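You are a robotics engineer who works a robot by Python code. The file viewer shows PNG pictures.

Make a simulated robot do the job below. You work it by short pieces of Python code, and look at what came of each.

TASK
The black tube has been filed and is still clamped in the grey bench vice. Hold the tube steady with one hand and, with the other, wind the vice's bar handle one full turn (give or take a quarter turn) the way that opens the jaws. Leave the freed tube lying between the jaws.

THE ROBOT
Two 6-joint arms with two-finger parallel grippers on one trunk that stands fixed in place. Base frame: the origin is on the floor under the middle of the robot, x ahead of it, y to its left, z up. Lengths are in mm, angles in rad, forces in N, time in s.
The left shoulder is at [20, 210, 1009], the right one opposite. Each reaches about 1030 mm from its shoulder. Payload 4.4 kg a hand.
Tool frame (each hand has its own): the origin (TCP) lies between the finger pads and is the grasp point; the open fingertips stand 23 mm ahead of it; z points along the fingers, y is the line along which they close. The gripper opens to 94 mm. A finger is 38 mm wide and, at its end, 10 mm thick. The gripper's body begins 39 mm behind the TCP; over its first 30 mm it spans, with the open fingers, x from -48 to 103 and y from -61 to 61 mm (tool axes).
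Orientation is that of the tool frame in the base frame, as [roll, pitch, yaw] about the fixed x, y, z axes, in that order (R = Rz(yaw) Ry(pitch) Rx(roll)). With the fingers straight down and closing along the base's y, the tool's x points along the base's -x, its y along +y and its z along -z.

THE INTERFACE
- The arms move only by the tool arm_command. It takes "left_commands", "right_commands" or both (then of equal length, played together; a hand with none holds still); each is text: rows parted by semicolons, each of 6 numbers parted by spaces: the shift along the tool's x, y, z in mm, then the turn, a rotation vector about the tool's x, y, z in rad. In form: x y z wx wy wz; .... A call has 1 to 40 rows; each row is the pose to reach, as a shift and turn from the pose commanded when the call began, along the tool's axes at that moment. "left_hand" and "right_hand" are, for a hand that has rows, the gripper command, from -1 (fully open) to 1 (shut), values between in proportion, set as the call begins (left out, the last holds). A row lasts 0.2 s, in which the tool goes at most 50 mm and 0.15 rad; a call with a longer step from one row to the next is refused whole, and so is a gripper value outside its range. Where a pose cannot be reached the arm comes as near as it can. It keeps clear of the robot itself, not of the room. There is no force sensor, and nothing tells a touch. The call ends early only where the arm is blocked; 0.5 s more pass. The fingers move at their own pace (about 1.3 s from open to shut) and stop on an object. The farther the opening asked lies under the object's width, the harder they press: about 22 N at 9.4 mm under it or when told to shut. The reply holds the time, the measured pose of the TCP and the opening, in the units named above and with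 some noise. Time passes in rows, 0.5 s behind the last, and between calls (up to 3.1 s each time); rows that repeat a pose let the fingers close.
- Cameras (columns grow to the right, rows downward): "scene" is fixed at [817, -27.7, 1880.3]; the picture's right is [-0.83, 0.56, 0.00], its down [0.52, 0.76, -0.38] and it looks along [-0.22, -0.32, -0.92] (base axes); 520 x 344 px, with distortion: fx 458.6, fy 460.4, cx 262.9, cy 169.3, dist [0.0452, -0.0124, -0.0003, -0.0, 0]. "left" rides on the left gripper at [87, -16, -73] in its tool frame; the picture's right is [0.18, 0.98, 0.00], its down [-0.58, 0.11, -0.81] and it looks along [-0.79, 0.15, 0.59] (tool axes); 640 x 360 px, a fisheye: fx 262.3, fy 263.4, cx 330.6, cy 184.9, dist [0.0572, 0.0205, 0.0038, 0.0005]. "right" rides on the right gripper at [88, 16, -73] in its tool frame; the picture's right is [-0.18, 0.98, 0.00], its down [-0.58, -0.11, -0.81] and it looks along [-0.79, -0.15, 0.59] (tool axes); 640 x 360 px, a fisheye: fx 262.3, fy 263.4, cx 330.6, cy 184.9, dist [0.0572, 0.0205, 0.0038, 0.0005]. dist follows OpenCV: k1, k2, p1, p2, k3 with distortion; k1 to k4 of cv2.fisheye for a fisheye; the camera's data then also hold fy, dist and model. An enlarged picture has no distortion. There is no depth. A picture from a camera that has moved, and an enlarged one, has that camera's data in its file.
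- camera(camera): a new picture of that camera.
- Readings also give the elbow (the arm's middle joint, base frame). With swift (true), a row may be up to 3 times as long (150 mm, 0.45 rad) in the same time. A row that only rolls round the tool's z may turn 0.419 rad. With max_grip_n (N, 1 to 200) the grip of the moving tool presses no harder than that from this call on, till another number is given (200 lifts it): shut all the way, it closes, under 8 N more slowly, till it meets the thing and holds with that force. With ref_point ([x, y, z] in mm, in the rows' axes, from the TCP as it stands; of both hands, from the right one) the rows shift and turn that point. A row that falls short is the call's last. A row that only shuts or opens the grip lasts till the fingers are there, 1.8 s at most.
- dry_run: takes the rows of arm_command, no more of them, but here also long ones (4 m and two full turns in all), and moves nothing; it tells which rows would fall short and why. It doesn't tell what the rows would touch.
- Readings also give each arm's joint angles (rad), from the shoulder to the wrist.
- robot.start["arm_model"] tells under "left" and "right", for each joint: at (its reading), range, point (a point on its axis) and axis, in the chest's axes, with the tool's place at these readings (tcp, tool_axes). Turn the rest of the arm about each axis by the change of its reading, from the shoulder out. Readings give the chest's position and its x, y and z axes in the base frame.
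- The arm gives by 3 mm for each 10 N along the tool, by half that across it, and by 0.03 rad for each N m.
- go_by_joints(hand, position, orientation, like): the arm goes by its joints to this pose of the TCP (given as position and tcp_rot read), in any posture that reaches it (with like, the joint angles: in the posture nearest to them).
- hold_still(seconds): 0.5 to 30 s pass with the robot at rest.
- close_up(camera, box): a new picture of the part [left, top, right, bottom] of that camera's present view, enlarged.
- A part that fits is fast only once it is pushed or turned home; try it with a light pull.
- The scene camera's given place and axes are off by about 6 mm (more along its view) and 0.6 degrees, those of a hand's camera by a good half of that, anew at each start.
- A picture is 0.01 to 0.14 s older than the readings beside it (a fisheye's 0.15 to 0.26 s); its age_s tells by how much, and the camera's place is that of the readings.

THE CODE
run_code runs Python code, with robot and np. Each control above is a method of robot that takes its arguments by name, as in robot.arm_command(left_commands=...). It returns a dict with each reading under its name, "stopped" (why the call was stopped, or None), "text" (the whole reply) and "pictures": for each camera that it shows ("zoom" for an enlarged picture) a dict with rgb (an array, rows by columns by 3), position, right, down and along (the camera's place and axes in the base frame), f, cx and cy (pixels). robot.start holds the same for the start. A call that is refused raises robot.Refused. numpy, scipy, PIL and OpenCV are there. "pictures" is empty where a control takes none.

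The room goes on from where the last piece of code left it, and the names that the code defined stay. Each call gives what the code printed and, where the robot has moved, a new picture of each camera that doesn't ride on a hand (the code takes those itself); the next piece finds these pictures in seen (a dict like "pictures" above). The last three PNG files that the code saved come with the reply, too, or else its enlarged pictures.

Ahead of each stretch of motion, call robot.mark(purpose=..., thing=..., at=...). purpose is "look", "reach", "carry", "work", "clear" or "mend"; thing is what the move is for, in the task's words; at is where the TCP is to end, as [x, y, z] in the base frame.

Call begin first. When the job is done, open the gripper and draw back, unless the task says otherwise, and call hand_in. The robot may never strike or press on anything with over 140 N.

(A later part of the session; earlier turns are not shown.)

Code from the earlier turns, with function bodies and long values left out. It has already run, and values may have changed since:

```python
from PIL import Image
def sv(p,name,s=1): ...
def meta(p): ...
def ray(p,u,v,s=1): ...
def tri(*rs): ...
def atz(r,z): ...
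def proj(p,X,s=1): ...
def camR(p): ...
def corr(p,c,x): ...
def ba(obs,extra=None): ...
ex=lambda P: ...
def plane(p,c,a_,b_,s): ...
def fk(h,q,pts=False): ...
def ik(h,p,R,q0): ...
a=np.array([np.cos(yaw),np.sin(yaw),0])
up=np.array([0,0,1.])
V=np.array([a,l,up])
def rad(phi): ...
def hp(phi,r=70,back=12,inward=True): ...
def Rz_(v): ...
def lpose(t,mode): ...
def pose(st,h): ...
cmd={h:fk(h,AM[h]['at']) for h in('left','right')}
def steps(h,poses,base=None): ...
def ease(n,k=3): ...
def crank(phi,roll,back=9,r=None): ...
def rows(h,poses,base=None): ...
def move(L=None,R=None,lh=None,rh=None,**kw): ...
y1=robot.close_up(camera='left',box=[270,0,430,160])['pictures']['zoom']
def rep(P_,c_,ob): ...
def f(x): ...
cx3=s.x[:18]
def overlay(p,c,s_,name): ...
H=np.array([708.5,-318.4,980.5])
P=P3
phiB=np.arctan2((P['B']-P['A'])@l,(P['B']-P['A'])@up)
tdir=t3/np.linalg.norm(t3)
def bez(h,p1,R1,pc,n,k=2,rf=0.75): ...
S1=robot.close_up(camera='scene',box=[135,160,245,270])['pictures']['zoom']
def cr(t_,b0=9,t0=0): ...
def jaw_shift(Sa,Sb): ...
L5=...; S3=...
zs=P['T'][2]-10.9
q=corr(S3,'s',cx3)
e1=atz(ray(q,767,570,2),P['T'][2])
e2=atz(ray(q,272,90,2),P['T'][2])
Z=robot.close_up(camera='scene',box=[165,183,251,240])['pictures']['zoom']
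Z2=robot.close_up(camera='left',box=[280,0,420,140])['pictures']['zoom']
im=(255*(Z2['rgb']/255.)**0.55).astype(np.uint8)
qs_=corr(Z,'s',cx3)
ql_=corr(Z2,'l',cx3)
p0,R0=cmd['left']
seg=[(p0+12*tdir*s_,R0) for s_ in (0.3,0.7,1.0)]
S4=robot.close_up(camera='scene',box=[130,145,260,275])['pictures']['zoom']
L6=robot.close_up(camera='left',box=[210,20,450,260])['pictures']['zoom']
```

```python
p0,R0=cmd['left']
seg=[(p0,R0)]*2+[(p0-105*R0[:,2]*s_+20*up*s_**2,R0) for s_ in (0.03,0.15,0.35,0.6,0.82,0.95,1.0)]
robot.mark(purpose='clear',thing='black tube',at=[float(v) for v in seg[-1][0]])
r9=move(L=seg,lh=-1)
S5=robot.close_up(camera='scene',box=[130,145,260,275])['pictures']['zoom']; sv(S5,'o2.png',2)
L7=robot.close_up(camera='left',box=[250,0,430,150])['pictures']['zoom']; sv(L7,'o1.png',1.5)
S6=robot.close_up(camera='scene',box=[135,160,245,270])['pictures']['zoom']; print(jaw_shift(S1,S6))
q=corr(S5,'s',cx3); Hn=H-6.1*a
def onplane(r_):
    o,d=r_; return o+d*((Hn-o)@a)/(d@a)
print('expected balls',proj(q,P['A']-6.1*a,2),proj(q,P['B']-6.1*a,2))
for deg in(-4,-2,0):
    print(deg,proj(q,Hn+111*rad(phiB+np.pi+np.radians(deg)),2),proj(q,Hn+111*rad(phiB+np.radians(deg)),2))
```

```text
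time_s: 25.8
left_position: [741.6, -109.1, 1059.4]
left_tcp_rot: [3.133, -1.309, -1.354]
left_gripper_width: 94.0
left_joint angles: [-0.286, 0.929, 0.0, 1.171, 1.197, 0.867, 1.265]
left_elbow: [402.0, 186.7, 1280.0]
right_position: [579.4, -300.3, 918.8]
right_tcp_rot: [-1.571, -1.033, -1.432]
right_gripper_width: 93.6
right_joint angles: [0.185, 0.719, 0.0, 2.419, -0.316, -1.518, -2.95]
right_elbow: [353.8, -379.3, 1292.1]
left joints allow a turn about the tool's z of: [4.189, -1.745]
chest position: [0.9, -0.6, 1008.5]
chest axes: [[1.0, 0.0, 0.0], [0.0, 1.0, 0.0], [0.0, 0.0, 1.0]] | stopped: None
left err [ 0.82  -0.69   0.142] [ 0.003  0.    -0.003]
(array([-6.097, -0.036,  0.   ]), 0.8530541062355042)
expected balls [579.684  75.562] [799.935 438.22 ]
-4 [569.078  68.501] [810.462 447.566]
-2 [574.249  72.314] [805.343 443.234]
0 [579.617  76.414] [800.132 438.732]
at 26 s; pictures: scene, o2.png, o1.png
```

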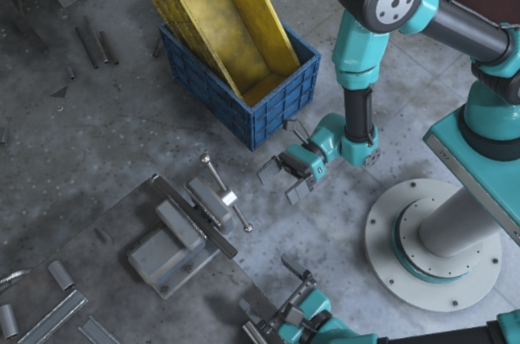

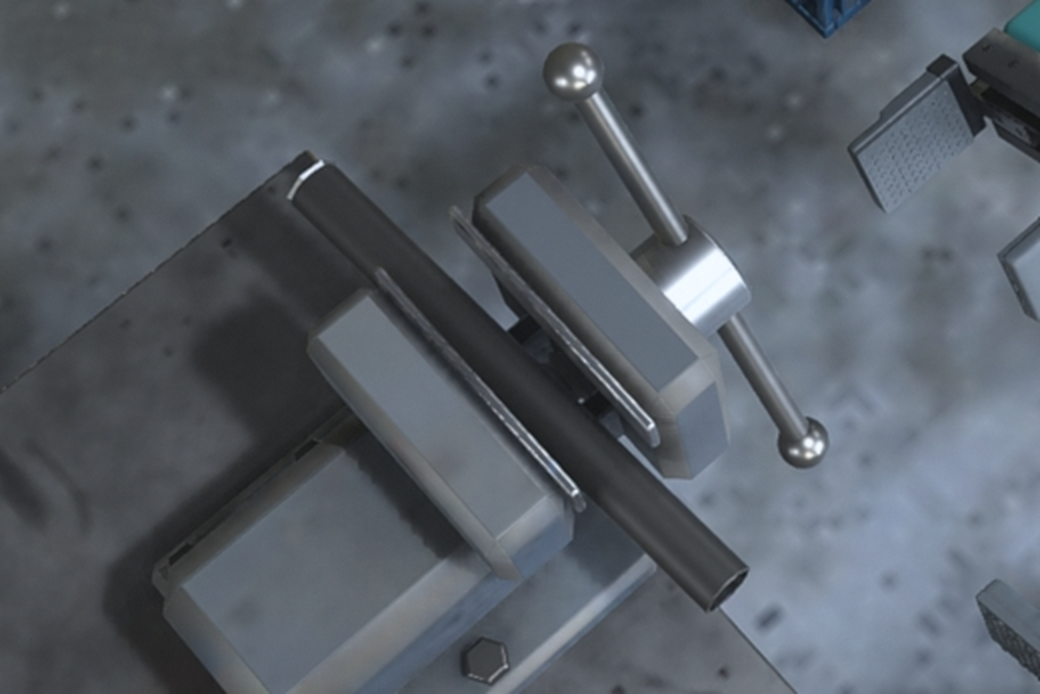

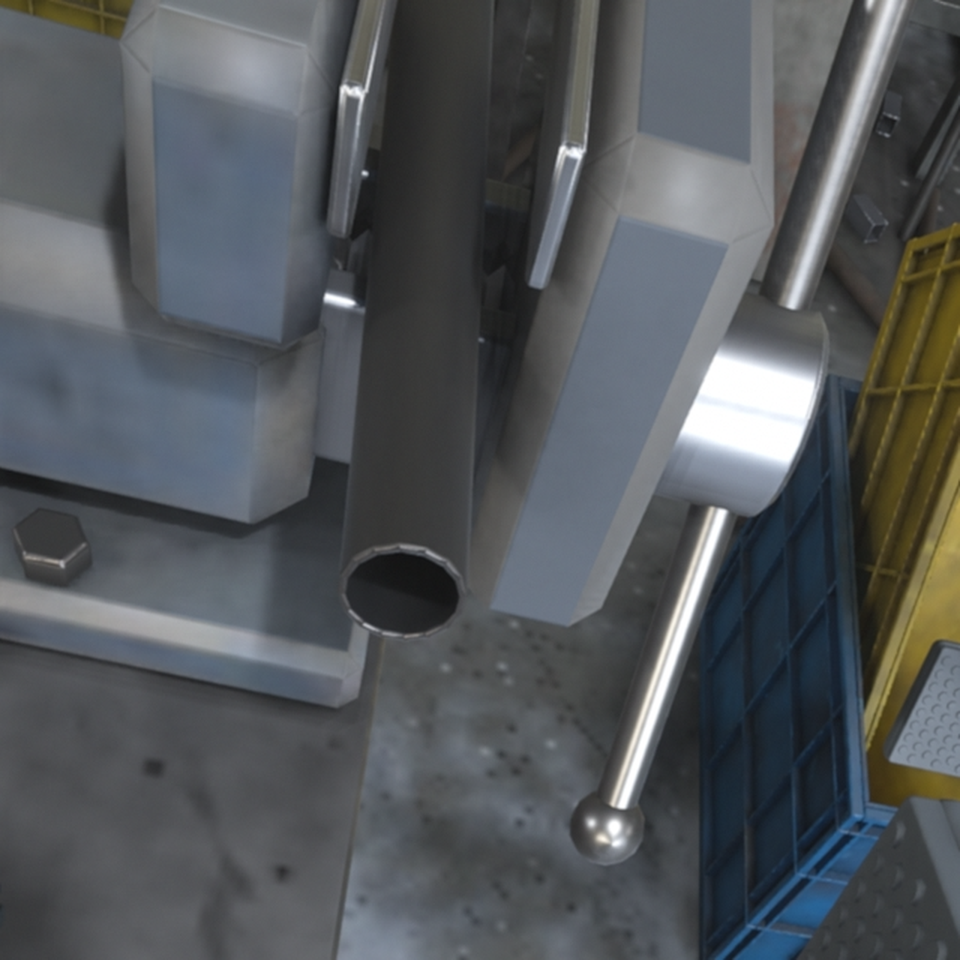

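Request:
hand_in()

```text
Handed in.
```

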